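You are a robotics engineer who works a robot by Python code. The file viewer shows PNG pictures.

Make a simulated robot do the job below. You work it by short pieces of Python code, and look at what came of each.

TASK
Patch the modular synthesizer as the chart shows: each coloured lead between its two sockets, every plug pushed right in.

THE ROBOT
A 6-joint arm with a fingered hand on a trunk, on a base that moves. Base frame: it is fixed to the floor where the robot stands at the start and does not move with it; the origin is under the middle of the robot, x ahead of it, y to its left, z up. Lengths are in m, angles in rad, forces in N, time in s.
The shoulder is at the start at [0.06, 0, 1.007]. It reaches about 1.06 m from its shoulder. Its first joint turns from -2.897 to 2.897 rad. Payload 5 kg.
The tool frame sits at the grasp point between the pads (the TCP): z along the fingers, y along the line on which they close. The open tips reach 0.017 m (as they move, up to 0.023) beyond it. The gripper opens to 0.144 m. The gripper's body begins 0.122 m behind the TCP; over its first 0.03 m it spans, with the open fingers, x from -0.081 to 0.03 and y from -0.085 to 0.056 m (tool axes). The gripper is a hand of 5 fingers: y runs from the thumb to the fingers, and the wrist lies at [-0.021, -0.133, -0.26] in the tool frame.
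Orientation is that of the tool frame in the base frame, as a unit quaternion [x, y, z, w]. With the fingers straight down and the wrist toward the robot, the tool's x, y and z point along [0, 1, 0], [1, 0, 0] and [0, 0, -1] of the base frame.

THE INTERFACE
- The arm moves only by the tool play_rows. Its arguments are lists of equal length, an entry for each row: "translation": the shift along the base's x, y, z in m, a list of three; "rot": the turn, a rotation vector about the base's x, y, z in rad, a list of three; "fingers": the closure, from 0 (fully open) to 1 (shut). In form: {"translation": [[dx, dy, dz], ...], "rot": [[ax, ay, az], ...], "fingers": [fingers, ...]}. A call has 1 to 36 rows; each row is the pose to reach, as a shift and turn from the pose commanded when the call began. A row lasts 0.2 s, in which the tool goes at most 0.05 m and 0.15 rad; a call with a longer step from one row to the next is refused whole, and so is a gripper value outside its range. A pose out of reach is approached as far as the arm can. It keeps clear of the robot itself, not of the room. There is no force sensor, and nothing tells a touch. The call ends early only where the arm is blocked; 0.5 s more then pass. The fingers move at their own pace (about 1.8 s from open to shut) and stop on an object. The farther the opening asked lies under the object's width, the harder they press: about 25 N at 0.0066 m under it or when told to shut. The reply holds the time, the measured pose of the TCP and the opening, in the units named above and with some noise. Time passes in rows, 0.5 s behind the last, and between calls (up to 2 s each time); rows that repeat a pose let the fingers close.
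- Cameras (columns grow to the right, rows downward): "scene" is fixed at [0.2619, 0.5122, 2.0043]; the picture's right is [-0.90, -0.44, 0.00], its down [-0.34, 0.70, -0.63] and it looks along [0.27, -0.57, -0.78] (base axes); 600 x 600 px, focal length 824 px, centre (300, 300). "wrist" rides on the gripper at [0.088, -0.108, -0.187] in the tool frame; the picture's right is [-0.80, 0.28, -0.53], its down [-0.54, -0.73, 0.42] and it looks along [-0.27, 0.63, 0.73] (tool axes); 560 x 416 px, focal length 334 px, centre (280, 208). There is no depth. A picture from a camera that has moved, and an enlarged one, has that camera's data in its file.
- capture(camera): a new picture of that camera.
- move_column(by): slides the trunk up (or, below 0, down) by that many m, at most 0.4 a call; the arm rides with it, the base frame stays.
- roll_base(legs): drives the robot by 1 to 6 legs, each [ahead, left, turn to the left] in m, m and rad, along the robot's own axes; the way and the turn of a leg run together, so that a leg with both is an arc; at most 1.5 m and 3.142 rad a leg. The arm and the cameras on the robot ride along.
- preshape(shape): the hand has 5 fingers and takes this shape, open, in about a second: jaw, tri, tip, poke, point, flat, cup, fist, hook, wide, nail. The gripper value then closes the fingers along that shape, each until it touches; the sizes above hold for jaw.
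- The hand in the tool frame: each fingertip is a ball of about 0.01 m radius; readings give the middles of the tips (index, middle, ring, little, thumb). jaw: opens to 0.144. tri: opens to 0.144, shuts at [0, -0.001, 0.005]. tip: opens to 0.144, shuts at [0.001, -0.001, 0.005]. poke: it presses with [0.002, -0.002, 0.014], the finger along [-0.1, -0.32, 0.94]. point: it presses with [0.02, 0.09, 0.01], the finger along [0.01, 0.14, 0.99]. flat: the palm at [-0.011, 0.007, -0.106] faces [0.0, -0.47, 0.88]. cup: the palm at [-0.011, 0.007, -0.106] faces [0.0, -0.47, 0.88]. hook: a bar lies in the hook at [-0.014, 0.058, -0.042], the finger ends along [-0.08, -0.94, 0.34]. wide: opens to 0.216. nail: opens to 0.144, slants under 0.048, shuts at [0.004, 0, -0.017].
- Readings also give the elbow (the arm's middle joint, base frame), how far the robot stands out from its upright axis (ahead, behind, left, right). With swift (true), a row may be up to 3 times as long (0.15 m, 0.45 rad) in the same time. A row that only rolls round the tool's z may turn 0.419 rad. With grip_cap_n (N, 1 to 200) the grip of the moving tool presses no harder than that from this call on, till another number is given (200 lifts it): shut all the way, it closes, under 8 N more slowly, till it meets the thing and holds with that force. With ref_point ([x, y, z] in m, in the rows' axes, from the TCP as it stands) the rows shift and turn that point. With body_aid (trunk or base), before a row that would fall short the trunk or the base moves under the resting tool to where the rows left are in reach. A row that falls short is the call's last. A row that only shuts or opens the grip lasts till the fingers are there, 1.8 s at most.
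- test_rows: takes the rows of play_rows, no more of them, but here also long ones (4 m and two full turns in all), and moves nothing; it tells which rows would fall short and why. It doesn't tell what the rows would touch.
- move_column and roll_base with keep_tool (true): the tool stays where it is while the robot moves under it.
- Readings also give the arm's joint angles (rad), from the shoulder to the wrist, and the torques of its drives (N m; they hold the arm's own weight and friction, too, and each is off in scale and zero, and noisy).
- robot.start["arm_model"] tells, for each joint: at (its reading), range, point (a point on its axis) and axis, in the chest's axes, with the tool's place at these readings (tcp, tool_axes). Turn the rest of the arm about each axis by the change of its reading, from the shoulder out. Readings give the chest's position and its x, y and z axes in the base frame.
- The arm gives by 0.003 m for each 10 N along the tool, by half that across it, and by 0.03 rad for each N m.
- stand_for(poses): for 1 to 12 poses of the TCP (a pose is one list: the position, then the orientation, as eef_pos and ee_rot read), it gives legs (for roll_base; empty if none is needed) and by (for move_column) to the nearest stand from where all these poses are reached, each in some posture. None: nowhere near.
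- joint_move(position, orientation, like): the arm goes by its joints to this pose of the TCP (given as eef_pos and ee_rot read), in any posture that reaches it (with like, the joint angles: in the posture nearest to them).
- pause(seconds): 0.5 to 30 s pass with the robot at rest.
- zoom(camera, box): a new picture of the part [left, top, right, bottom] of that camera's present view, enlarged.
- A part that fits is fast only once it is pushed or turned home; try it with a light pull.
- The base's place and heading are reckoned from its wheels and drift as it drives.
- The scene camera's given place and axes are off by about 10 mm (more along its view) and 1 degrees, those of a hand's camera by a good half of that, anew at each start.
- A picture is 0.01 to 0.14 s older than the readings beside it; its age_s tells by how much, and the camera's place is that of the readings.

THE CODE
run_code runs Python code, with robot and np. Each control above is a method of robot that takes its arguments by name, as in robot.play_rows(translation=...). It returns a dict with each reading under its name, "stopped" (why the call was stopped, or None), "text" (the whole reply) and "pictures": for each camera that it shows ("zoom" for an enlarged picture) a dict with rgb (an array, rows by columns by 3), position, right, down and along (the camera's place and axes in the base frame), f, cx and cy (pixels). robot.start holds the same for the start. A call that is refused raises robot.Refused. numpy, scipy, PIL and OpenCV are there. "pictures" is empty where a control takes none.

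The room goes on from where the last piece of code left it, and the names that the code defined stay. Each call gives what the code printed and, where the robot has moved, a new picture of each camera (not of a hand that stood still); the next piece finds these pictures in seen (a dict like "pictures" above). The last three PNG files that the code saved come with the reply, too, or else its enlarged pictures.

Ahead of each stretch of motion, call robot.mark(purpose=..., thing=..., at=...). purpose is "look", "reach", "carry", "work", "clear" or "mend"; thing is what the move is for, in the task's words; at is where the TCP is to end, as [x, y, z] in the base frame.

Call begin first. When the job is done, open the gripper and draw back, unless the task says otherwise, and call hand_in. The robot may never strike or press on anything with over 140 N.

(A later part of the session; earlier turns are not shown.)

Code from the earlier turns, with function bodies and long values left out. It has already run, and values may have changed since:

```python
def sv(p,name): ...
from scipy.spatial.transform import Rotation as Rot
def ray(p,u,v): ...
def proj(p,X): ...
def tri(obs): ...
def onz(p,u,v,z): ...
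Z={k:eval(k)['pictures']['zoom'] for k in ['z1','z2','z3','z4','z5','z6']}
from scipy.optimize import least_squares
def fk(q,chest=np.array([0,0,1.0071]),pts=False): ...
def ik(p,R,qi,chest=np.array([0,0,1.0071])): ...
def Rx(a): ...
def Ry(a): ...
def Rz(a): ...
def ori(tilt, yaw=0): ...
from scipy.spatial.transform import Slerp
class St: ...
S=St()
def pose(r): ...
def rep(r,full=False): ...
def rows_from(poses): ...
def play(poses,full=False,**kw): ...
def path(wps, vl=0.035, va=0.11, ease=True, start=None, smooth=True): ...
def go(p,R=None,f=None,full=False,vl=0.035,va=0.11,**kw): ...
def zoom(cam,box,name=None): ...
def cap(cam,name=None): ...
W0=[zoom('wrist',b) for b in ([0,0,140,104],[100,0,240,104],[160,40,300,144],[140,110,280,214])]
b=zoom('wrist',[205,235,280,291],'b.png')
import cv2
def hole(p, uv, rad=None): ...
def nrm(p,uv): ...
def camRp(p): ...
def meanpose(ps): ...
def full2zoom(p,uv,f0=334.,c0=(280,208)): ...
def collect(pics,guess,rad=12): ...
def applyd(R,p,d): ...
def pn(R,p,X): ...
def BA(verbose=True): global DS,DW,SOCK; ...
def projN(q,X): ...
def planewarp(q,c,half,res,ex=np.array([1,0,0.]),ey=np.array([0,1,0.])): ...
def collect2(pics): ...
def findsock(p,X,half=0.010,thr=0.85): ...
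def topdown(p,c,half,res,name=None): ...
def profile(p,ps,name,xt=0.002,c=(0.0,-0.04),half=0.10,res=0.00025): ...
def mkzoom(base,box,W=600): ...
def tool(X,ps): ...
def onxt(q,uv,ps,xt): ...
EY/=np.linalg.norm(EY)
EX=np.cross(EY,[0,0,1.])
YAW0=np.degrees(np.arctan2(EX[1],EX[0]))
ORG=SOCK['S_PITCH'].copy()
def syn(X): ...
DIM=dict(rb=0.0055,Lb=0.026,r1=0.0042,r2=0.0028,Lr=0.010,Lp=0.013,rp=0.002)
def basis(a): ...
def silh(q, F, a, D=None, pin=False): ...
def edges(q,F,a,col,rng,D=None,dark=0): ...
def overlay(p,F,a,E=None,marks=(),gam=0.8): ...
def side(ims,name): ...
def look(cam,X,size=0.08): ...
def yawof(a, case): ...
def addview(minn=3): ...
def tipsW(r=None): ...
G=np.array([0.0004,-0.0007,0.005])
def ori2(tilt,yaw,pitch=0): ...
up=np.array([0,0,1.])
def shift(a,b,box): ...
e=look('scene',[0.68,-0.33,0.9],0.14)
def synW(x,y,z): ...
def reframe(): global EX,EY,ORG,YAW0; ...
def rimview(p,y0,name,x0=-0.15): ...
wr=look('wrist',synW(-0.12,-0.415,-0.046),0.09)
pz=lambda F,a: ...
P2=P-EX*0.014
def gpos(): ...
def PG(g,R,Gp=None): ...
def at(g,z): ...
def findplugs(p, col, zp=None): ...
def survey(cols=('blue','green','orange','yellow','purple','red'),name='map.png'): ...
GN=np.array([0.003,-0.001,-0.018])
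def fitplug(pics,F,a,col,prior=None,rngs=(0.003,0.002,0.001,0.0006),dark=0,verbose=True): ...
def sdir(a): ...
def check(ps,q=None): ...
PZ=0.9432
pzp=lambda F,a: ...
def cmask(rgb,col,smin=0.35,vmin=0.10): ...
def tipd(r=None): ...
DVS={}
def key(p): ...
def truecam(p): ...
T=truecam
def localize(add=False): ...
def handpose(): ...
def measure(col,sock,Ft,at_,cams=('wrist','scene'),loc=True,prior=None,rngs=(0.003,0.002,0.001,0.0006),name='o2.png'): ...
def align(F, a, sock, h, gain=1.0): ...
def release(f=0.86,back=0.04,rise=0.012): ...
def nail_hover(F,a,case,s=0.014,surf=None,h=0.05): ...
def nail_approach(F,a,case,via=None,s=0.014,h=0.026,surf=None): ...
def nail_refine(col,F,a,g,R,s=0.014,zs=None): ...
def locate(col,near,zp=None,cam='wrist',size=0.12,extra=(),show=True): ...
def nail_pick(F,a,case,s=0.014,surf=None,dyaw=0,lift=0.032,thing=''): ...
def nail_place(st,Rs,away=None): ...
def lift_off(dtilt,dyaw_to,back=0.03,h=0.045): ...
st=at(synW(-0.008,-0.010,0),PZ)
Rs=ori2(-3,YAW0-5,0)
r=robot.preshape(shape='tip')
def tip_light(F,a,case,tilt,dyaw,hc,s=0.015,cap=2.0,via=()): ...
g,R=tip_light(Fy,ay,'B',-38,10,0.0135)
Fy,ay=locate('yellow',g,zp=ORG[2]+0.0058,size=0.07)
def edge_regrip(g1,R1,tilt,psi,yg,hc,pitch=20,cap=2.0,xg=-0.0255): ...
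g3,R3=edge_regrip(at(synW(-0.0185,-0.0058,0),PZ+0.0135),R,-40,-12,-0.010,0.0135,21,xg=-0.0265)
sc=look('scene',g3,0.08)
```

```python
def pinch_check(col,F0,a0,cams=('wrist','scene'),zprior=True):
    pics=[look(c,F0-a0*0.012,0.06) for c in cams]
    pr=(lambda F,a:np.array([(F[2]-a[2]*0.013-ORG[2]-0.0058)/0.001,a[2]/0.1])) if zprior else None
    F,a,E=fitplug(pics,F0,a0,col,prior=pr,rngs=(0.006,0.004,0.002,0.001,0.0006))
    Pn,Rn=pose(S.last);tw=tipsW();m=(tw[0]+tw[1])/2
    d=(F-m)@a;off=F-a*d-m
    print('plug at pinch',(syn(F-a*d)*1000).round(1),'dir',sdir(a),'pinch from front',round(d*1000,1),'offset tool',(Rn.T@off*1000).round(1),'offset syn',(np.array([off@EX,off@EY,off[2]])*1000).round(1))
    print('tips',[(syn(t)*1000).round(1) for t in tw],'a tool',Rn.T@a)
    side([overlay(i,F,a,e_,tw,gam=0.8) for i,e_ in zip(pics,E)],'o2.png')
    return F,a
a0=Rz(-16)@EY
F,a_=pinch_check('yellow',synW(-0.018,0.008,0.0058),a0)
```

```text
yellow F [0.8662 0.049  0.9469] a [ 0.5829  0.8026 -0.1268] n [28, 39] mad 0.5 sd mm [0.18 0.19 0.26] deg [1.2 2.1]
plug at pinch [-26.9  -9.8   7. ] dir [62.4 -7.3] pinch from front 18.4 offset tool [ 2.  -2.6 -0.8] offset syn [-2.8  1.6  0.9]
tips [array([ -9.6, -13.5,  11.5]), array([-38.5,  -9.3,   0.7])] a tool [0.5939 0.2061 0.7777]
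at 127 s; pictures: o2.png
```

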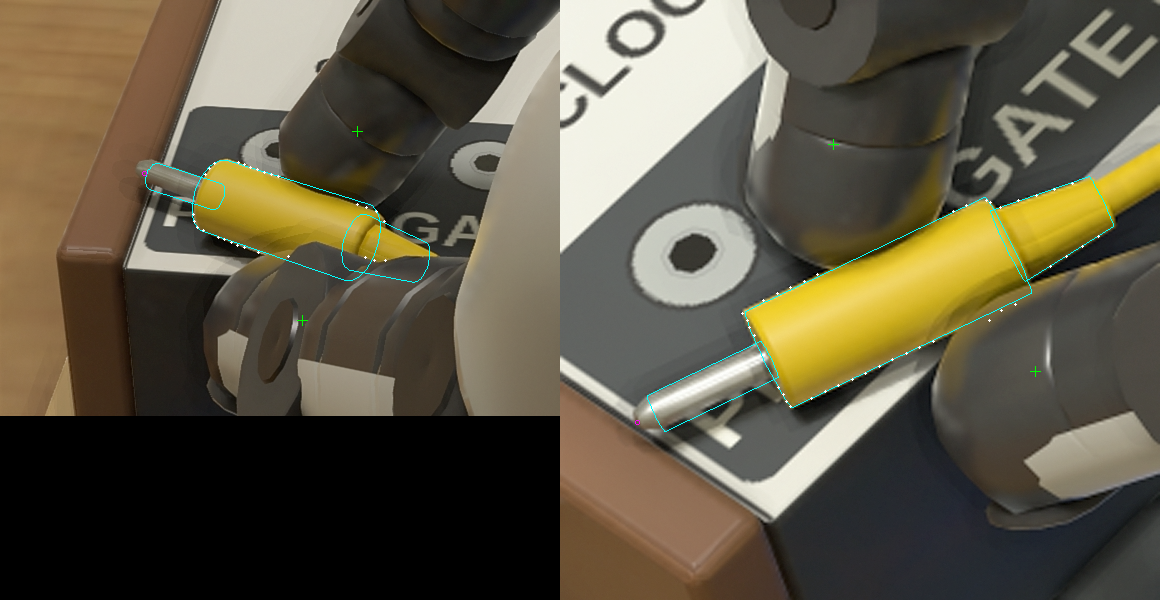

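```python
r=play([(S.p,S.R,1.0)],True,grip_cap_n=10)
Ri=ori2(50,YAW0+12,0)
robot.mark(purpose='carry',thing='yellow lead, second plug to STEPS: GATE',at=PG(SOCK['S_GATE']+up*0.018,Ri).tolist())
Rm=ori2(-30,YAW0-6,8)
gm=g3+up*0.035+EX*0.004
ps=path([(PG(g3+up*0.012,R3),R3,1.0),(PG(gm,Rm),Rm,1.0)],vl=0.012,va=0.10);check(ps)
r=play(ps,True,grip_cap_n=15);print(tipd())
aB=np.array([np.cos(np.radians(50)),0,np.sin(np.radians(50))])
aB=np.array([np.cos(np.radians(40)),0,np.sin(np.radians(40))])
Ft,at_,F,a_=measure('yellow',None,G+aB*0.018,aB,rngs=(0.005,0.003,0.002,0.001,0.0006))
```

```text
t 127.5 p [0.8558 0.0299 0.9525] err [ 1.8 -1.   0.1] rerr [0.06 0.18 0.09] open 0.0052 stopped None
 q [0.138, 0.508, 0.0, 1.712, 2.075, 0.494, -1.808] tq [0.4, -25.78, 1.4, -16.13, 0.34, 2.36, -0.04] chest [0.0012, 0.0013, 1.0072] 
 tips [[0.0009, 0.0133, 0.0061], [-0.0121, -0.006, -0.0699], [-0.0358, -0.0097, -0.0819], [-0.0507, -0.0112, -0.0912], [0.0003, -0.0138, 0.0042]]
rows 6 ikerr 0.0 max step [0.   0.02 0.   0.1  0.51 0.08 0.49] min|q6| 0.39 end [ 0.12  0.53  0.    1.41  0.67  0.51 -0.46]
t 129.5 p [0.8597 0.0308 0.9893] err [0.5 0.2 1.3] rerr [ 0.16 -0.1  -0.26] open 0.005 stopped None
 q [0.12, 0.524, 0.0, 1.414, 0.677, 0.508, -0.457] tq [0.83, -29.77, 1.38, -18.86, 0.64, -1.38, 0.05] chest [0.0013, 0.0014, 1.0072] 
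 tips [[0.0012, 0.0133, 0.0064], [-0.0124, -0.003, -0.0828], [-0.0344, -0.006, -0.093], [-0.0515, -0.0081, -0.1006], [-0.001, -0.0134, 0.0035]]
0.026946984989048406
sockets seen []
yellow F [0.8599 0.0518 0.9838] a [0.0458 0.9987 0.0238] n [20, 26] mad 0.64 sd mm [0.33 0.   0.5 ] deg [2.3 1.5]
tool F [ 0.0153 -0.0058  0.0143] a [ 0.8718 -0.2029  0.446 ] pinch from front 18.2 offset [-1.  -1.4  1.2]
at 130 s; pictures: scene, wrist, o2.png
```

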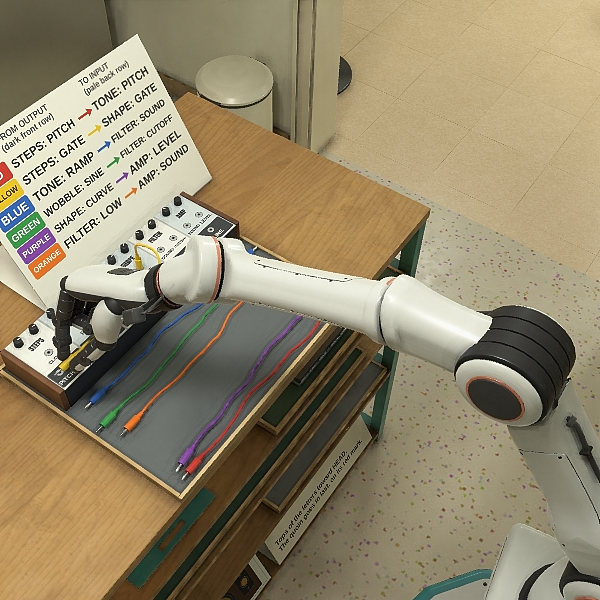

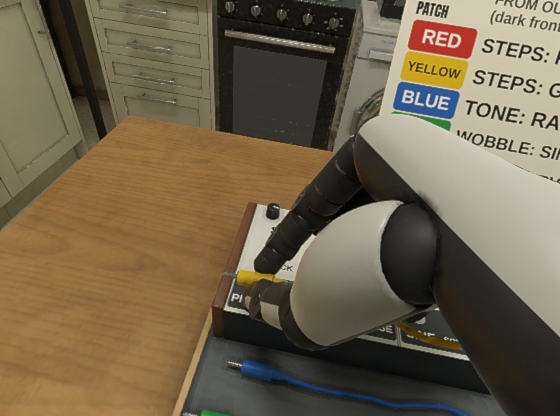

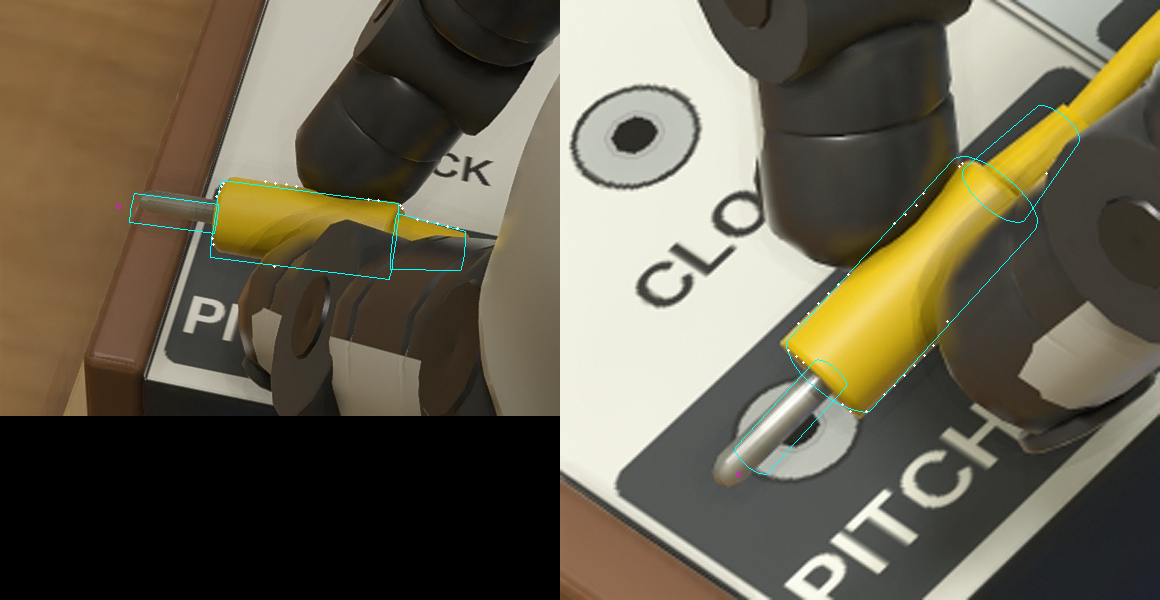

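```python
DIM.update(bv=0.0006,Lb=0.0258,Lp=0.014,Lr=0.010,rp=0.002)
CAPA=np.radians([-72,-60,-48,-36,-26,26,36,48,60,72])
def silh(q,F,a,D=None,sgn=None):
    D=D or DIM;b=D['bv']
    v=q['position']-(F-a*0.013);v=v/np.linalg.norm(v)
    e=v-(v@a)*a;e/=np.linalg.norm(e);n=np.cross(a,e)
    P=[];N=[];K=[]
    for sg in (1,-1):
        for s in np.linspace(0.0015,D['Lb']-0.0015,16): P.append(F-a*s+sg*n*D['rb']);N.append(sg*n);K.append(0)
        for t in np.linspace(0.35,0.9,5): P.append(F-a*(D['Lb']+t*D['Lr'])+sg*n*(D['r1']+t*(D['r2']-D['r1'])));N.append(sg*n);K.append(0)
    for end,ths in ((1,CAPA),(-1,np.radians([-70,-60,60,70]))):
        C=F-a*b if end==1 else F-a*(D['Lb']-b)
        vv=q['position']-C;vv/=np.linalg.norm(vv);c=vv@a;sg=(1 if c>=0 else -1)*(-end)
        ai=a-c*vv;ai/=np.linalg.norm(ai)
        for th in ths:
            w=np.cos(th)*e*sg+np.sin(th)*n
            nn=end*ai*np.cos(th)+np.sin(th)*n*abs(c);nn/=np.linalg.norm(nn)
            P.append(C+w*(D['rb']-b)+nn*b);N.append(nn);K.append(1 if end==1 and abs(th)<0.5 else 0)
    vv=q['position']-F;vv/=np.linalg.norm(vv);ai=a-(vv@a)*vv;ai/=np.linalg.norm(ai)
    for sg in (1,-1):
        for s in np.linspace(0.005,0.0105,6): P.append(F+a*s+sg*n*D['rp']);N.append(sg*n);K.append(2)
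    for o in (-0.0003,0,0.0003): P.append(F+a*(D['Lp']-0.001)+ai*0.001+n*o);N.append(ai);K.append(3)
    return np.array(P),np.array(N),np.array(K)
def edges(q,F,a,col,rng,D=None,dark=0,pin=False):
    P,N,K=silh(q,F,a,D)
    uv=projN(q,P);nn=projN(q,P+N*1e-4)-uv;nn/=np.linalg.norm(nn,axis=1)[:,None]
    sc=q['f']/((F-q['position'])@q['along'])
    R=max(3,rng*sc);pad=max(2.5,0.0005*sc)
    t=np.arange(-R-pad,R+pad+.01,0.5)
    XY=(uv[:,None]+t[None,:,None]*nn[:,None]-0.5).astype(np.float32)
    if '_f' not in q: q['_f']=cv2.GaussianBlur(q['rgb'].astype(np.float32),(0,0),0.8)
    pr=cv2.remap(q['_f'],XY[...,0],XY[...,1],cv2.INTER_LINEAR)
    m=cmask(pr,col);g=np.linalg.norm(np.gradient(pr,axis=1),axis=2)
    k=int(pad*2);out=[];H,W=q['rgb'].shape[:2]
    for i in range(len(P)):
        if XY[i].min()<1 or XY[i,:,0].max()>W-2 or XY[i,:,1].max()>H-2: continue
        if K[i]>=2:
            if not pin or rng>0.0011: continue
            j=k+g[i,k:-k].argmax()
            if g[i,j]<3.0 or j==k or j==len(t)-k-1: continue
            lo,hi=max(j-4,0),j+5
        else:
            js=[j for j in range(k,len(t)-k-1) if m[i,j] and not m[i,j+1] and m[i,j-k:j].mean()>0.7 and m[i,j+1:j+k+1].mean()<0.3]
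            if not js: continue
            j=min(js,key=lambda j:abs(t[j]))
            if dark and pr[i,min(j+k,len(t)-1)].max()<dark*pr[i,j-k].max(): continue
            lo,hi=max(j-k,0),min(j+k//2+2,len(t))
        w=g[i,lo:hi]**3
        out.append((i,uv[i]+nn[i]*(w@t[lo:hi])/w.sum(),nn[i],sc))
    return out
def fitplug(pics,F,a,col,prior=None,rngs=(0.003,0.002,0.001,0.0006),dark=0,verbose=True,pin=False,free=(),slack=0.0,clicks=None):
    qs=[T(p) for p in pics];F=np.array(F,float);a=np.array(a,float);a/=np.linalg.norm(a);D=dict(DIM)
    nq=len(qs);off=np.zeros((nq,3))
    for rng in rngs:
        E=[edges(q,F+o,a,col,rng,D,dark,pin) for q,o in zip(qs,off)];u,w=basis(a)
        def unpack(x):
            aa=a+x[3]*u+x[4]*w;DD=dict(D)
            for kk,dx in zip(free,x[5:]): DD[kk]+=dx
            oo=off.copy()
            if slack: oo[1:]+=x[5+len(free):].reshape(-1,3)
            return F+x[:3],aa/np.linalg.norm(aa),DD,oo
        fs=max(1.0,rng/0.0006)
        def f(x):
            FF,aa,DD,oo=unpack(x);r=[]
            for iq,(q,e,o) in enumerate(zip(qs,E,oo)):
                if clicks and iq in clicks:
                    sc=q['f']/((FF-q['position'])@q['along'])
                    r.append((projN(q,FF+o+aa*DD['Lp'])-clicks[iq])/sc/0.00012)
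                if not e: continue
                uv=projN(q,silh(q,FF+o,aa,DD)[0])
                v=np.array([(uv[i]-c)@n/sc/0.00012 for i,c,n,sc in e])
                r.append(0.6*np.sign(v)*fs*np.sqrt(np.log1p((v/fs)**2)))
            r.append(x[:3]/0.01);r.append(x[3:5]/0.3)
            if slack: r.append(oo[1:].ravel()/slack)
            if prior: r.append(prior(FF,aa))
            return np.concatenate(r)
        nx=5+len(free)+(3*(nq-1) if slack else 0);xs=np.r_[[.001]*3,[.03]*2,[.0005]*(nx-5)]
        s=least_squares(lambda y:f(y*xs),np.zeros(nx),diff_step=None,jac='3-point',max_nfev=30)
        F,a,D,off=unpack(s.x*xs)
    sd=np.sqrt(np.diag(np.linalg.pinv(s.jac.T@s.jac)))*xs
    if verbose: print(col,'F',F,'a',a,'n',[len(e) for e in E],'mad',np.median(abs(s.fun)).round(2),'sd mm',(sd[:3]*1000).round(2),'deg',np.degrees(sd[3:5]).round(1),{k:round(D[k]*1000,2) for k in free},(off[1:]*1000).round(1) if slack else '')
    return F,a,E
fr=('rb','Lb','r1','r2','Lp','rp')
flat=lambda F,a:np.array([a[2]/0.005])
F,a_,E=fitplug([b,P2,Z['z5'],W0[3]],[0.6815,-0.3135,0.898],-EY,'yellow',prior=flat,pin=True,free=fr,slack=0.001,rngs=(0.004,0.002,0.001,0.001,0.0006))
F,a_,E=fitplug([wr,b,P2,e],[0.708,-0.3347,0.897],-EY,'orange',prior=flat,pin=True,free=fr,slack=0.001,rngs=(0.004,0.002,0.001,0.001,0.0006))
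o1=overlay(wr,F,a_,E[0])
gz=look('scene',synW(-0.087,-0.37,-0.045),0.06);gz2=look('scene',synW(-0.093,0.008,-0.045),0.06)
F,a_,E=fitplug([gz],synW(-0.087,-0.379,-0.0444),-EY,'green',prior=pz,pin=True,free=fr,rngs=(0.004,0.002,0.001,0.001,0.0006))
F,a_,E=fitplug([gz2],synW(-0.093,0.0165,-0.0444),EY,'green',prior=pz,pin=True,free=fr,rngs=(0.004,0.002,0.001,0.001,0.0006))
side([o1,overlay(gz2,F,a_,E[0])],'o.png')
```

```text
Traceback (most recent call last):
  File "code64", line 86, in <module>
    F,a_,E=fitplug([b,P2,Z['z5'],W0[3]],[0.6815,-0.3135,0.898],-EY,'yellow',prior=flat,pin=True,free=fr,slack=0.001,rngs=(0.004,0.002,0.001,0.001,0.0006))
           ~~~~~~~^^^^^^^^^^^^^^^^^^^^^^^^^^^^^^^^^^^^^^^^^^^^^^^^^^^^^^^^^^^^^^^^^^^^^^^^^^^^^^^^^^^^^^^^^^^^^^^^^^^^^^^^^^^^^^^^^^^^^^^^^^^^^^^^^^^^^^^^
  File "code64", line 53, in fitplug
    qs=[T(p) for p in pics];F=np.array(F,float);a=np.array(a,float);a/=np.linalg.norm(a);D=dict(DIM)
        ~^^^
  File "code49", line 5, in truecam
    R,t=camRp(p);R=Rot.from_matrix(R).as_matrix()
        ~~~~~^^^
  File "code9", line 2, in camRp
    def camRp(p): return np.array([p['right'],p['down'],p['along']]).T,np.array(p['position'])
                                   ~^^^^^^^^^
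IndexError: only integers, slices (`:`), ellipsis (`...`), numpy.newaxis (`None`) and integer or boolean arrays are valid indices
at 130 s; pictures: none, as the robot has not moved
```

```python
for nm in ('b','wr','e','wy','sr'): print(nm,type(eval(nm)))
F,a_,E=fitplug([b,Z['z5'],W0[3]],[0.6815,-0.3135,0.898],-EY,'yellow',prior=flat,pin=True,free=fr,slack=0.001,rngs=(0.004,0.002,0.001,0.001,0.0006))
F,a_,E=fitplug([wr,b,e],[0.708,-0.3347,0.897],-EY,'orange',prior=flat,pin=True,free=fr,slack=0.001,rngs=(0.004,0.002,0.001,0.001,0.0006))
o1=overlay(wr,F,a_,E[0])
gz=look('scene',synW(-0.087,-0.37,-0.045),0.06);gz2=look('scene',synW(-0.093,0.008,-0.045),0.06)
F,a_,E=fitplug([gz],synW(-0.087,-0.379,-0.0444),-EY,'green',prior=pz,pin=True,free=fr,rngs=(0.004,0.002,0.001,0.001,0.0006))
F,a_,E=fitplug([gz2],synW(-0.093,0.0165,-0.0444),EY,'green',prior=pz,pin=True,free=fr,rngs=(0.004,0.002,0.001,0.001,0.0006))
side([o1,overlay(gz2,F,a_,E[0])],'o.png')
```

```text
b <class 'dict'>
wr <class 'dict'>
e <class 'dict'>
wy <class 'dict'>
sr <class 'dict'>
yellow F [ 0.6811 -0.3133  0.8972] a [-0.1249 -0.9922 -0.0006] n [51, 57, 64] mad 0.17 sd mm [0.74 0.66 1.56] deg [0.3 0.2] {'rb': np.float64(5.46), 'Lb': np.float64(25.92), 'r1': np.float64(3.98), 'r2': np.float64(2.79), 'Lp': np.float64(42.08), 'rp': np.float64(-86.73)} [[ 0.  -0.5  0.2]
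 [ 0.3 -1.8  0.2]]
code64:81: RuntimeWarning: invalid value encountered in sqrt
  sd=np.sqrt(np.diag(np.linalg.pinv(s.jac.T@s.jac)))*xs
orange F [ 0.7089 -0.3355  0.8975] a [-0.1338 -0.991   0.0024] n [65, 62, 57] mad 0.2 sd mm [0.37 0.56 1.59] deg [0.2 0.2] {'rb': np.float64(5.47), 'Lb': np.float64(26.09), 'r1': np.float64(3.96), 'r2': np.float64(2.78), 'Lp': np.float64(244.18), 'rp': np.float64(-4.93)} [[-0.8  1.3 -0.9]
 [-0.1  0.4 -0.6]]
green F [ 0.7474 -0.3238  0.8979] a [-0.6601 -0.7512 -0.    ] n [6] mad 0.09 sd mm [6.36 7.83 0.4 ] deg [7.8 1. ] {'rb': np.float64(6.84), 'Lb': np.float64(25.8), 'r1': np.float64(3.95), 'r2': np.float64(2.75), 'Lp': np.float64(14.0), 'rp': np.float64(1.17)} 
green F [0.7938 0.0702 0.8979] a [0.116  0.9933 0.0004] n [64] mad 0.22 sd mm [0.2  0.19 0.4 ] deg [0.5 0.5] {'rb': np.float64(5.56), 'Lb': np.float64(25.54), 'r1': np.float64(4.02), 'r2': np.float64(2.8), 'Lp': np.float64(13.32), 'rp': np.float64(1.3)}
at 130 s; pictures: o.png
```

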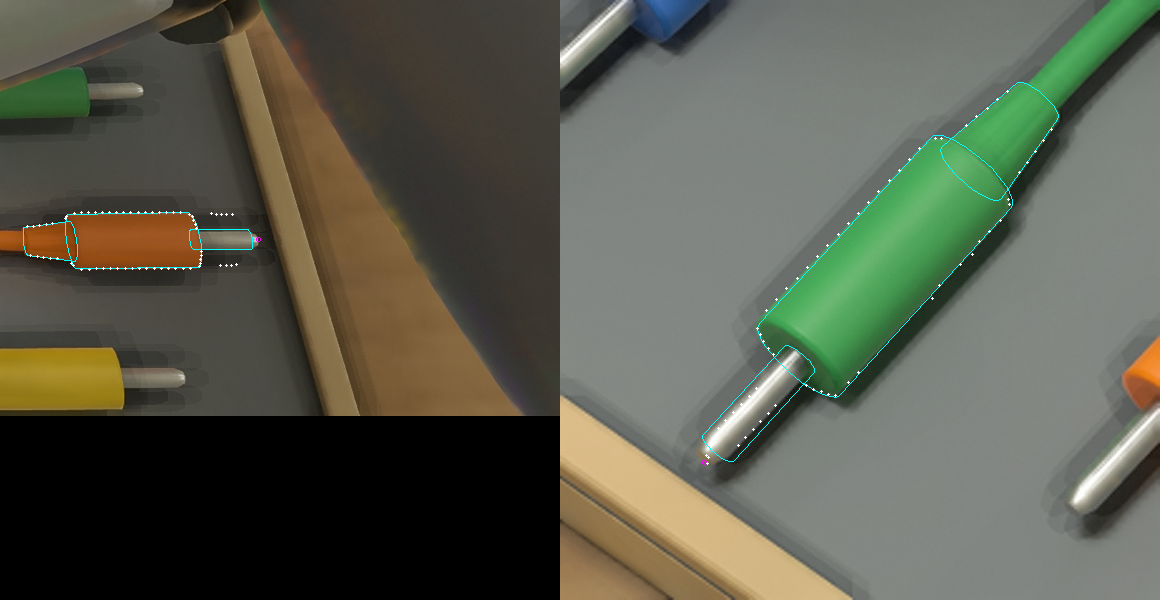

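```python
DIM.update(rb=0.00548,Lb=0.026,r1=0.00397,r2=0.00279,Lp=0.014,rp=0.002)
OCC=[]
def set_occ(on=True):
    OCC.clear()
    if not on: return
    Pn,Rn=handpose()
    segs=[((0.0003,-0.0135,0.004),(0.001,-0.029,-0.024),0.0103),((0.001,-0.029,-0.024),(0.002,-0.042,-0.066),0.0125),((-0.006,-0.029,-0.024),(0.008,-0.029,-0.024),0.011),
          ((0.001,0.0125,0.0057),(0.001,0.033,-0.010),0.0098)]
    for a,b_,r in segs:
        for t in np.linspace(0,1,7): OCC.append((Pn+Rn@(np.array(a)*(1-t)+np.array(b_)*t),r))
_edges0=edges
def edges(q,F,a,col,rng,D=None,dark=0,pin=False):
    out=_edges0(q,F,a,col,rng,D,dark,False)
    if not OCC or not out: return out
    P=silh(q,F,a,D)[0];C=np.array([c for c,r in OCC]);Rr=np.array([r for c,r in OCC]);keep=[]
    for o in out:
        X=P[o[0]];d=q['position']-X;d/=np.linalg.norm(d)
        t=np.maximum((C-X)@d,0)
        if (np.linalg.norm(X+t[:,None]*d-C,axis=1)>Rr).all(): keep.append(o)
    return keep
def measure(col,sock,Ft,at_,cams=('wrist','scene'),loc=True,prior=None,rngs=(0.003,0.002,0.001,0.0006),name='o2.png',slack=0.0004,ay0=0.0,say=0.08,clicks=None,pics=None,sy=0.0007):
    if loc: localize()
    set_occ()
    Pn,Rn=handpose();F0=Pn+Rn@Ft;a0=Rn@at_
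    pics=pics or [look(c,F0-a0*0.006,0.06) for c in cams]
    def pr(F,a):
        Fl,al=Rn.T@(F-Pn),Rn.T@a
        d=(Fl-G)@al
        return np.r_[((Fl-al*d)[1]-G[1])/sy,(al[1]-ay0)/say,[] if prior is None else prior(Fl,al)]
    F,a,E=fitplug(pics,F0,a0,col,prior=pr,rngs=rngs,slack=slack if len(pics)>1 else 0,clicks=clicks)
    set_occ(False)
    tip=F+a*DIM['Lp'];Ft,at_=Rn.T@(F-Pn),Rn.T@a
    d=(Ft-G)@at_
    print('tool F',Ft,'a',at_,'in-hand angle',round(np.degrees(np.arctan2(at_[2],abs(at_[0]))),1),'pinch from front',round(d*1000,1),'offset',((Ft-G-d*at_)*1000).round(1))
    if sock: print('tip-socket mm (syn)',((syn(tip)-syn(SOCK[sock]))*1000).round(2),'tilt deg',np.degrees([a@EX,a@EY]).round(1))
    side([overlay(i,F,a,e_,[SOCK[sock]] if sock else [],gam=0.8) for i,e_ in zip(pics,E)],name)
    S.pics=pics
    return Ft,at_,F,a
for th,ayy in ((40,0),(50,0),(45,0.1)):
    aB=np.array([np.cos(np.radians(th)),ayy,np.sin(np.radians(th))])
    Ft,at_,F,a_=measure('yellow',None,G+aB*0.018,aB,rngs=(0.004,0.003,0.002,0.001,0.0006),loc=False,slack=0.0015)
```

```text
yellow F [0.8652 0.0509 0.9778] a [ 0.2672  0.9338 -0.2381] n [28, 29] mad 0.21 sd mm [0.62 0.14 0.87] deg [1.2 1.3] {} [[-1.1 -0.8 -0.3]]
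tool F [ 0.0122 -0.0013  0.0203] a [ 0.7193 -0.0113  0.6946] in-hand angle 44.0 pinch from front 19.2 offset [-1.9 -0.4  2. ]
yellow F [0.8653 0.0508 0.9777] a [ 0.2725  0.9301 -0.2461] n [28, 29] mad 0.2 sd mm [0.67 0.14 0.94] deg [1.2 1.3] {} [[-1.  -0.8 -0.3]]
tool F [ 0.0122 -0.0013  0.0204] a [ 0.713  -0.0064  0.7012] in-hand angle 44.5 pinch from front 19.2 offset [-1.9 -0.4  2. ]
yellow F [0.8653 0.0508 0.9777] a [ 0.2738  0.9294 -0.2476] n [28, 29] mad 0.19 sd mm [0.66 0.14 0.93] deg [1.2 1.3] {} [[-1.  -0.8 -0.3]]
tool F [ 0.0122 -0.0012  0.0205] a [ 0.7117 -0.0052  0.7024] in-hand angle 44.6 pinch from front 19.2 offset [-1.9 -0.4  1.9]
at 130 s; pictures: o2.png
```

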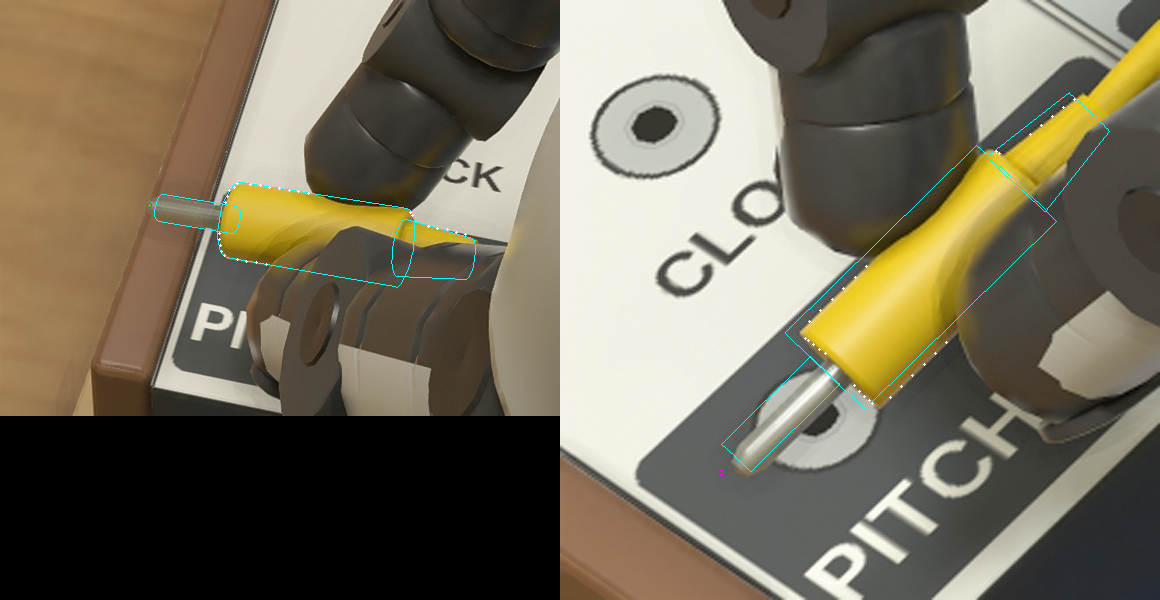

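```python
def hover_pose(Ft,at_,sock,psi,h):
    th=np.degrees(np.arctan2(at_[0],at_[2]))
    R=ori2(th,YAW0+psi,0);a=R@at_;ax=np.cross(a,-up)
    R=Rot.from_rotvec(ax/np.linalg.norm(ax)*np.arcsin(np.linalg.norm(ax))).as_matrix()@R
    return SOCK[sock]+up*h-R@(Ft+at_*DIM['Lp']),R
def inhand_prior(Ft0,at0,sF=0.0012,sa=0.03):
    return lambda Fl,al:np.r_[(Fl-al*0.019-(Ft0-at0*0.019))/sF,(al[1]-at0[1])/sa]
P_,R_=hover_pose(Ft,at_,'S_GATE',12,0.008)
ps=path([((S.p+P_)/2+up*0.018,Slerp([0,1],Rot.from_matrix([S.R,R_]))(0.6).as_matrix(),1.0),(P_+up*0.012,R_,1.0),(P_,R_,1.0)],vl=0.012,va=0.12);check(ps)
r=play(ps,True)
Ft0,at0=Ft.copy(),at_.copy()
localize(add=True)
Ft,at_,F,a_=measure('yellow','S_GATE',Ft,at_,cams=('wrist',),prior=inhand_prior(Ft0,at0),loc=False)
sv(look('scene',SOCK['S_GATE']+up*0.01,0.12),'o.png')
```

```text
rows 15 ikerr 0.0 max step [0.03 0.04 0.   0.05 0.24 0.07 0.14] min|q6| 0.51 end [-0.25  0.82  0.    0.93 -1.27  1.12  0.02]
t 133.0 p [0.8807 0.0143 0.9868] err [ 1.2  0.8 -0.5] rerr [-0.33  0.15  0.02] open 0.0046 stopped None
 q [-0.255, 0.819, 0.0, 0.932, -1.278, 1.121, 0.021] tq [1.2, -34.65, 1.31, -18.29, -1.66, -1.47, 0.33] chest [0.0016, 0.002, 1.0072] 
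 tips [[0.0012, 0.0133, 0.0064], [-0.0126, -0.0026, -0.0836], [-0.036, -0.0052, -0.0921], [-0.0525, -0.0081, -0.0999], [0.001, -0.0133, 0.0046]]
sockets seen ['S_PITCH', 'S_GATE', 'CLOCK', 'RAMP', 'PULSE', 'SINE', 'SQUARE', 'CUTOFF', 'F_SOUND', 'CURVE']
dv mrad/mm [ 0.5  0.5 -0.2  0.5  0.3 -1.1] rms 0.23
yellow F [0.879  0.0086 0.9624] a [ 0.0025  0.0705 -0.9975] n [29] mad 0.19 sd mm [0.51 0.82 0.35] deg [2.1 1.3] {} 
tool F [ 0.0139 -0.0015  0.0221] a [0.7632 0.0045 0.6462] in-hand angle 40.3 pinch from front 21.3 offset [-2.8 -0.9  3.3]
tip-socket mm (syn) [-0.01  2.18  6.23] tilt deg [-0.4  4. ]
at 133 s; pictures: scene, wrist, o2.png, o.png
```

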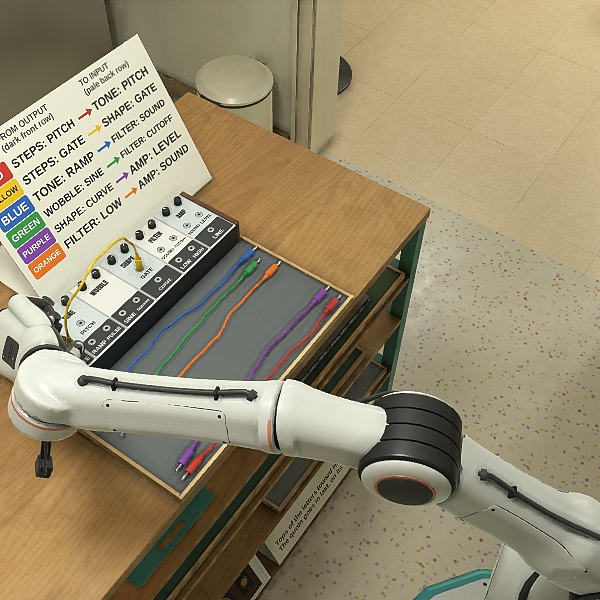

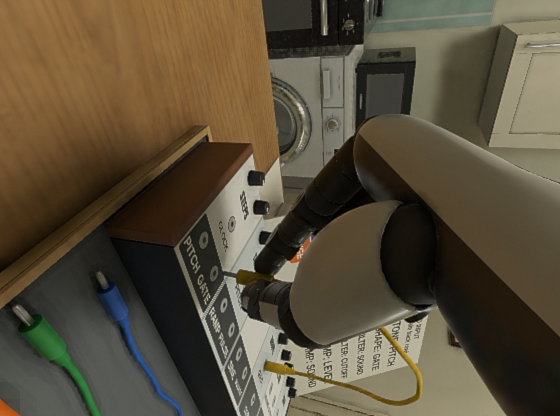

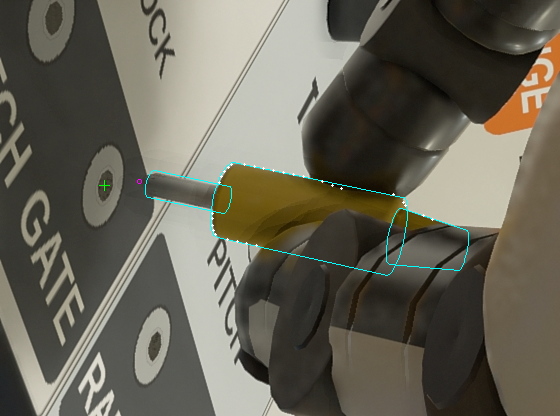

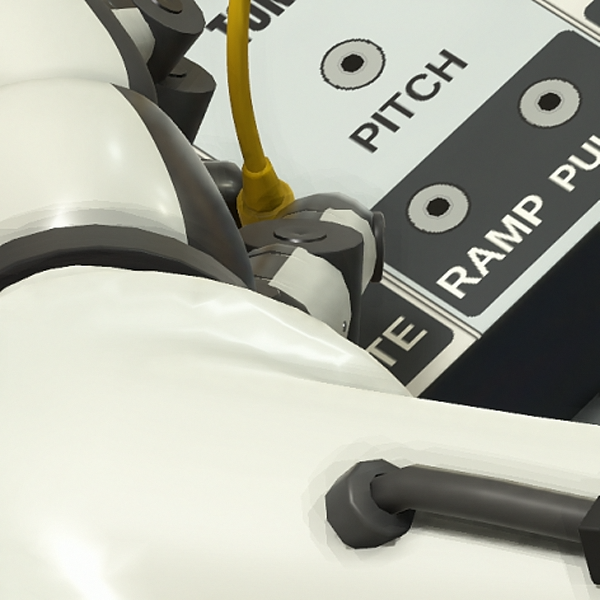

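```python
X0=dict(SOCK);s=BA(False);reframe();print(DW,DS,ORG);DVS.clear()
Ft,at_,F,a_=measure('yellow','S_GATE',Ft,at_,prior=inhand_prior(Ft0,at0,sF=0.003),slack=0.0003)
ww=look('wrist',SOCK['S_GATE']+up*0.008,0.03)
overlay(ww,F,a_,None,[SOCK['S_GATE']],gam=0.6).save('o.png')
```

```text
[-0.004   0.0097  0.0007  0.0075 -0.001  -0.008 ] [-0.0069  0.0123 -0.0208 -0.0074  0.0016  0.0107] [0.8835 0.0399 0.9421]
sockets seen ['S_PITCH', 'S_GATE', 'CLOCK', 'RAMP', 'PULSE', 'SINE', 'SQUARE', 'CUTOFF', 'F_SOUND', 'CURVE']
dv mrad/mm [ 0.2  0.5 -0.2  0.2  0.2 -0.4] rms 0.13
yellow F [0.8793 0.0079 0.9622] a [ 0.0251  0.0317 -0.9992] n [32, 16] mad 0.22 sd mm [0.44 0.69 0.32] deg [1.4 0.7] {} [[ 0.1  0.3 -0.1]]
tool F [ 0.0135 -0.0016  0.0221] a [0.7364 0.0246 0.6761] in-hand angle 42.6 pinch from front 21.2 offset [-2.5 -1.4  2.8]
tip-socket mm (syn) [0.71 1.24 6.1 ] tilt deg [1.2 2. ]
at 133 s; pictures: o2.png, o.png
```

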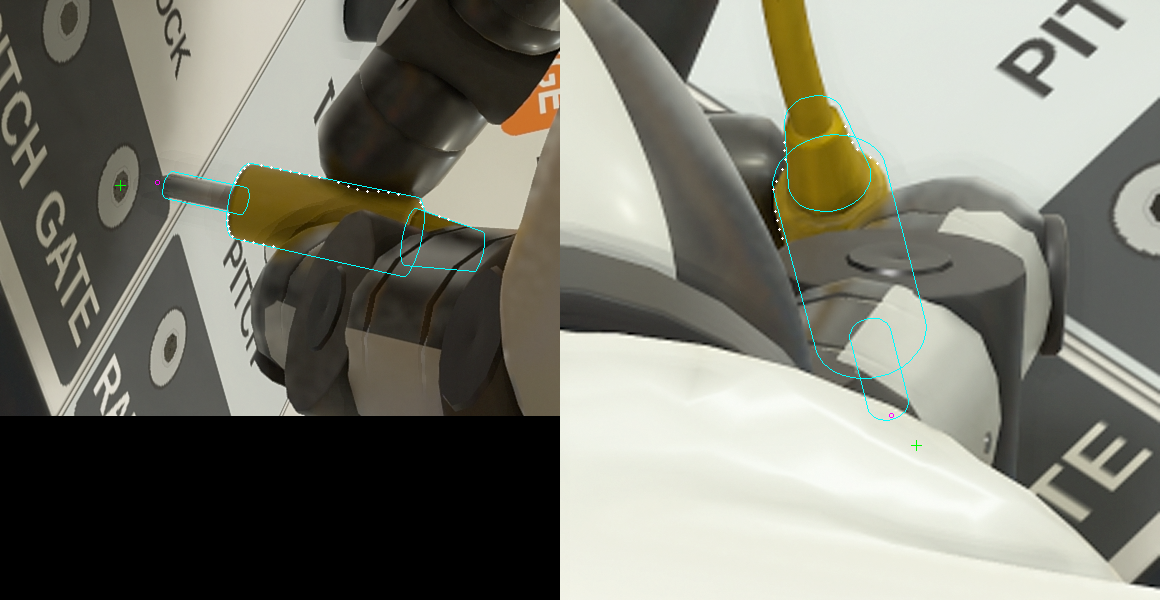

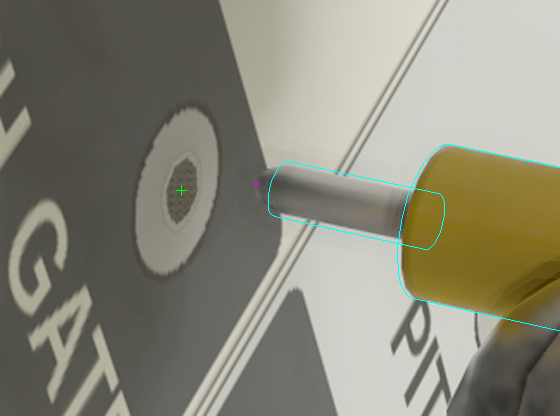

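```python
def enter(F,a,sock,depth=0.005,gain=0.7):
    P_,R_=align(F,a,sock,0.0,gain)
    h=(F+a*DIM['Lp'])[2]-SOCK[sock][2]
    hs=[x for x in (0.0075,0.0045,0.0025,0.0005) if x<h-0.0005]+[-0.002,-depth]
    robot.mark(purpose='work',thing='plug into '+sock,at=(P_-up*0.014).tolist())
    play([(P_+up*x,R_,1.0) for x in hs],True)
enter(F,a_,'S_GATE')
Ft,at_,F,a_=measure('yellow','S_GATE',Ft,at_,prior=inhand_prior(Ft,at_,sF=0.002),slack=0.0003)
ww=look('wrist',SOCK['S_GATE']+up*0.006,0.03)
overlay(ww,None,None,None,[SOCK['S_GATE']],gam=0.6).save('o.png')
```

```text
t 134.3 p [0.8809 0.0145 0.9767] err [1.6 1.3 0.7] rerr [-0.07 -0.06  0.11] open 0.0046 stopped None
 q [-0.258, 0.841, 0.0, 0.923, -1.292, 1.127, 0.017] tq [0.74, -33.99, 1.42, -17.78, -1.65, -1.3, 0.42] chest [0.0016, 0.002, 1.0072] 
 tips [[0.0012, 0.0133, 0.0064], [-0.0126, -0.0026, -0.0836], [-0.036, -0.0052, -0.0921], [-0.0525, -0.0081, -0.0999], [-0.0003, -0.0146, 0.004]]
sockets seen ['S_PITCH', 'CLOCK', 'RAMP', 'PULSE', 'SINE', 'SQUARE', 'CUTOFF', 'F_SOUND', 'CURVE']
dv mrad/mm [-0.4 -0.2  0.1 -0.5  1.6 -0.1] rms 0.13
yellow F [0.8793 0.0067 0.9524] a [ 0.0158 -0.0608 -0.998 ] n [30, 16] mad 0.24 sd mm [0.37 0.58 0.26] deg [1.1 0.5] {} [[-0.1  0.  -0.1]]
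tool F [ 0.0128 -0.0004  0.0214] a [0.6832 0.0247 0.7299] in-hand angle 46.9 pinch from front 20.5 offset [-1.5 -0.2  1.4]
tip-socket mm (syn) [ 0.95 -1.28 -3.63] tilt deg [ 1.4 -3.3]
at 134 s; pictures: scene, wrist, o2.png, o.png
```

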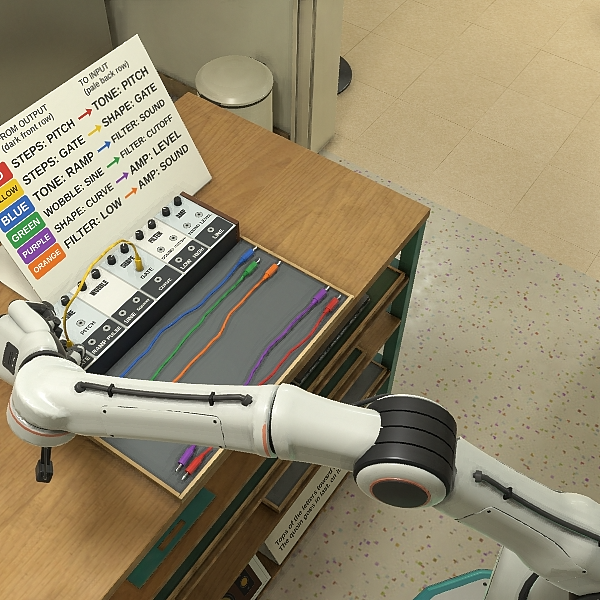

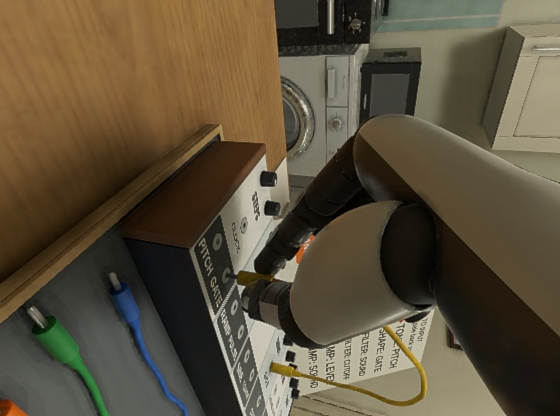

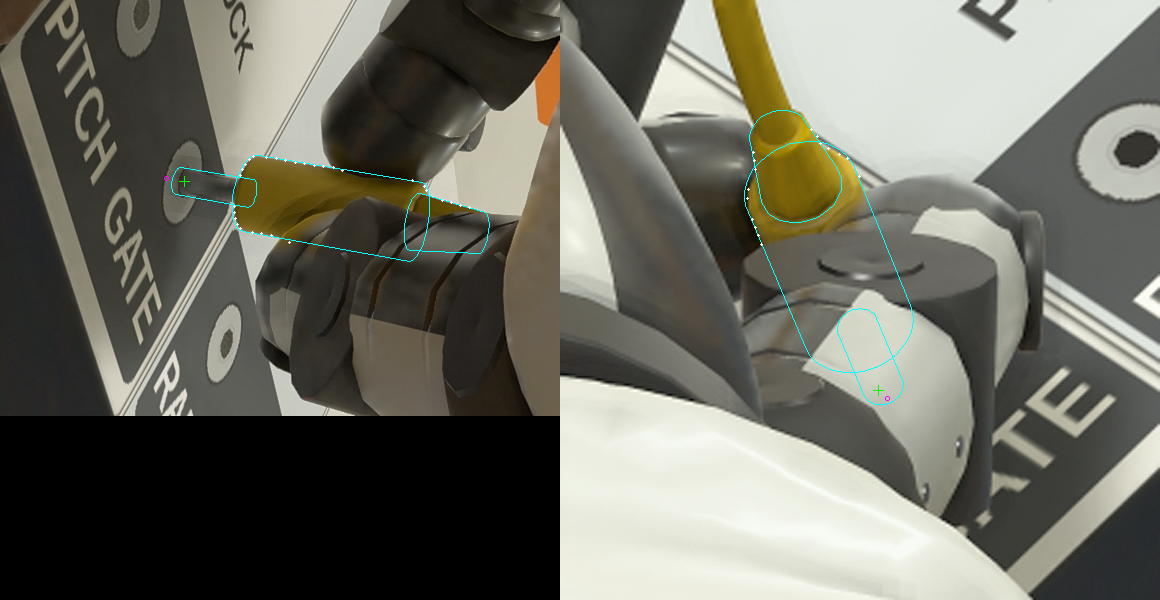

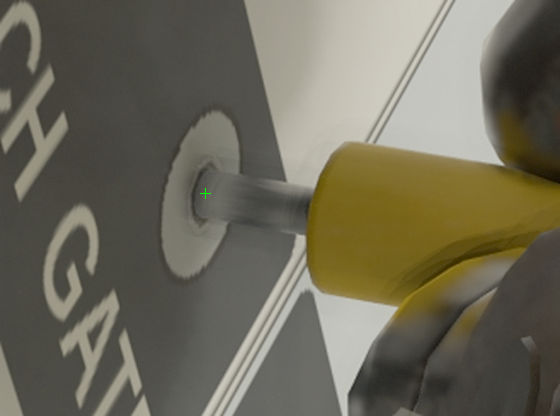

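```python
def gap_on_axis(col,sock,cams=('wrist','scene'),z0=0.0,name='o2.png',occ=True):
    # height of the body's face over the panel, with the plug held to the socket's axis
    if 'wrist' in cams: localize()
    set_occ(occ);X=SOCK[sock]
    pics=[look(c,X+up*0.012,0.055) for c in cams]
    F,a,E=fitplug(pics,X+up*z0,-up,col,prior=lambda F,a:np.r_[(F-X)[:2]/0.0002,a[:2]/0.02],rngs=(0.003,0.002,0.001,0.0006),slack=0.0002 if len(pics)>1 else 0,verbose=False)
    set_occ(False)
    print(col,sock,'gap mm',round((F-X)[2]*1000,2),'tilt',np.degrees([a@EX,a@EY]).round(1),'n',[len(e) for e in E])
    side([overlay(i,F,a,e_,gam=0.7) for i,e_ in zip(pics,E)],name)
    return (F-X)[2]
def push(d,c=np.zeros(3)):
    n=max(2,int(np.ceil(d/0.003)));p0=S.p.copy()
    return play([(p0+(c-up*d)*(i+1)/n,S.R,1.0) for i in range(n)],True)
push(0.0140,EY*0.0005)
gp_=gap_on_axis('yellow','S_GATE',name='o.png')
if gp_<0.0012:
    play([(S.p+up*0.003,S.R,1.0),(S.p+up*0.0055,S.R,1.0)],True)
    gap_on_axis('yellow','S_GATE')
```

```text
t 135.6 p [0.8797 0.0132 0.9677] err [ 0.3 -0.5  5.7] rerr [-0.2  -0.64  0.01] open 0.0046 stopped None
 q [-0.26, 0.841, 0.0, 0.948, -1.307, 1.11, 0.056] tq [0.24, -26.25, 1.55, -13.35, -0.21, -0.12, 0.69] chest [0.0016, 0.0013, 1.0064] 
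 tips [[0.0012, 0.0133, 0.0064], [-0.0123, -0.003, -0.0836], [-0.036, -0.0052, -0.0921], [-0.0525, -0.0081, -0.0999], [-0.0011, -0.014, 0.0044]]
sockets seen ['CLOCK', 'PULSE', 'SINE', 'SQUARE', 'CUTOFF', 'F_SOUND', 'CURVE']
dv mrad/mm [ 1.8  0.3  0.6 -0.  -0.4  0.2] rms 0.16
yellow S_GATE gap mm 3.66 tilt [-0.5 -2.7] n [29, 19]
at 136 s; pictures: scene, wrist, o.png
```

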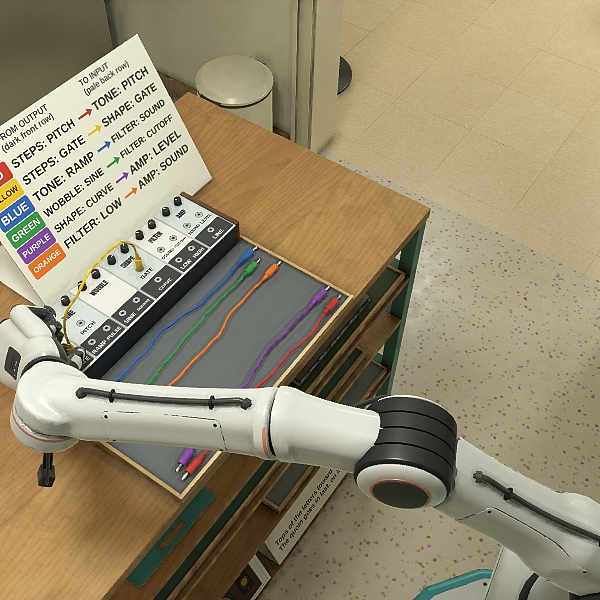

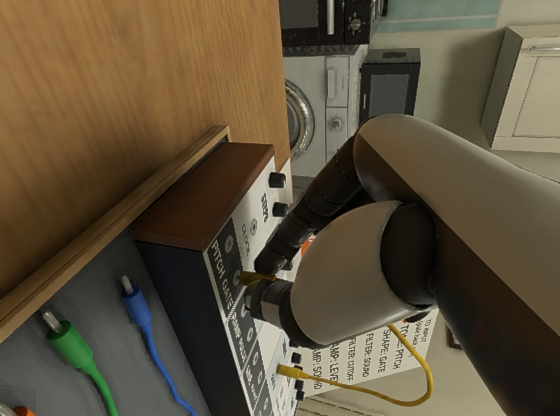

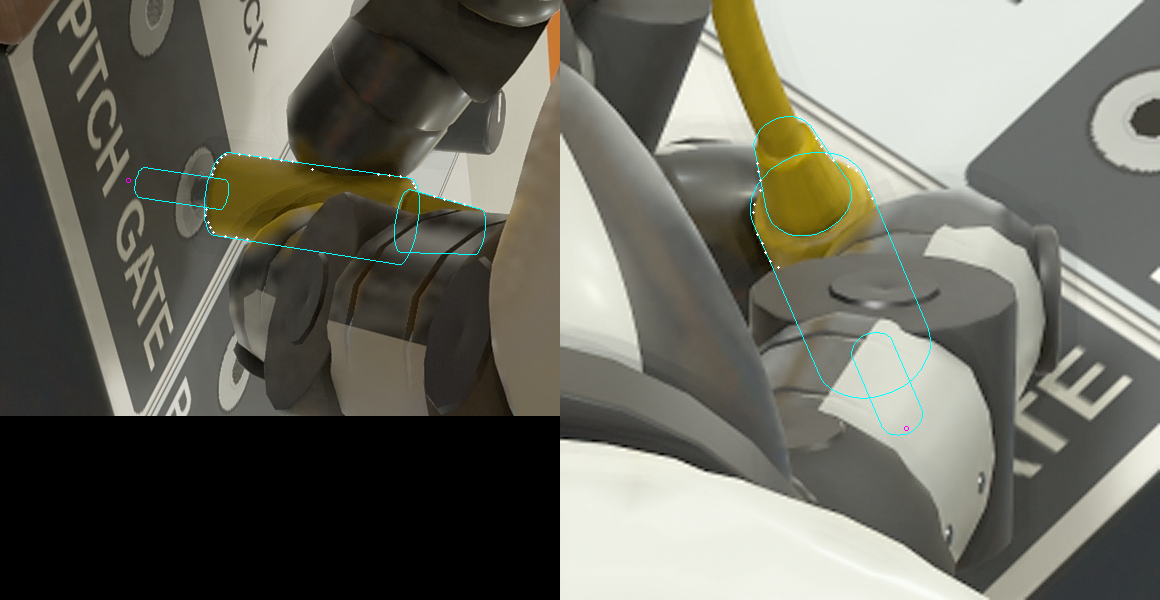

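```python
p0=S.p.copy()
play([(p0-EY*0.001,S.R,1.0),(p0-EY*0.0015-up*0.002,S.R,1.0),(p0-EY*0.0015-up*0.004,S.R,1.0)],True,grip_cap_n=22)
gp_=gap_on_axis('yellow','S_GATE',name='o.png',z0=0.0015)
```

```text
t 136.4 p [0.8807 0.0142 0.9631] err [1.6 2.  5.1] rerr [-0.05 -0.57  0.16] open 0.0046 stopped None
 q [-0.258, 0.845, 0.0, 0.953, -1.309, 1.103, 0.066] tq [2.17, -27.67, 1.57, -13.54, -0.67, -0.42, 0.57] chest [0.0017, 0.0015, 1.0063] 
 tips [[0.0019, 0.0127, 0.0063], [-0.0123, -0.003, -0.0836], [-0.036, -0.0052, -0.0921], [-0.0525, -0.0081, -0.0999], [-0.0011, -0.0114, 0.0041]]
sockets seen ['CLOCK', 'PULSE', 'SINE', 'SQUARE', 'CUTOFF', 'F_SOUND', 'CURVE']
dv mrad/mm [ 1.6 -0.   0.9 -0.1  1.   1.4] rms 0.21
yellow S_GATE gap mm -0.27 tilt [-0.9 -1.5] n [27, 19]
at 137 s; pictures: scene, wrist, o.png
```

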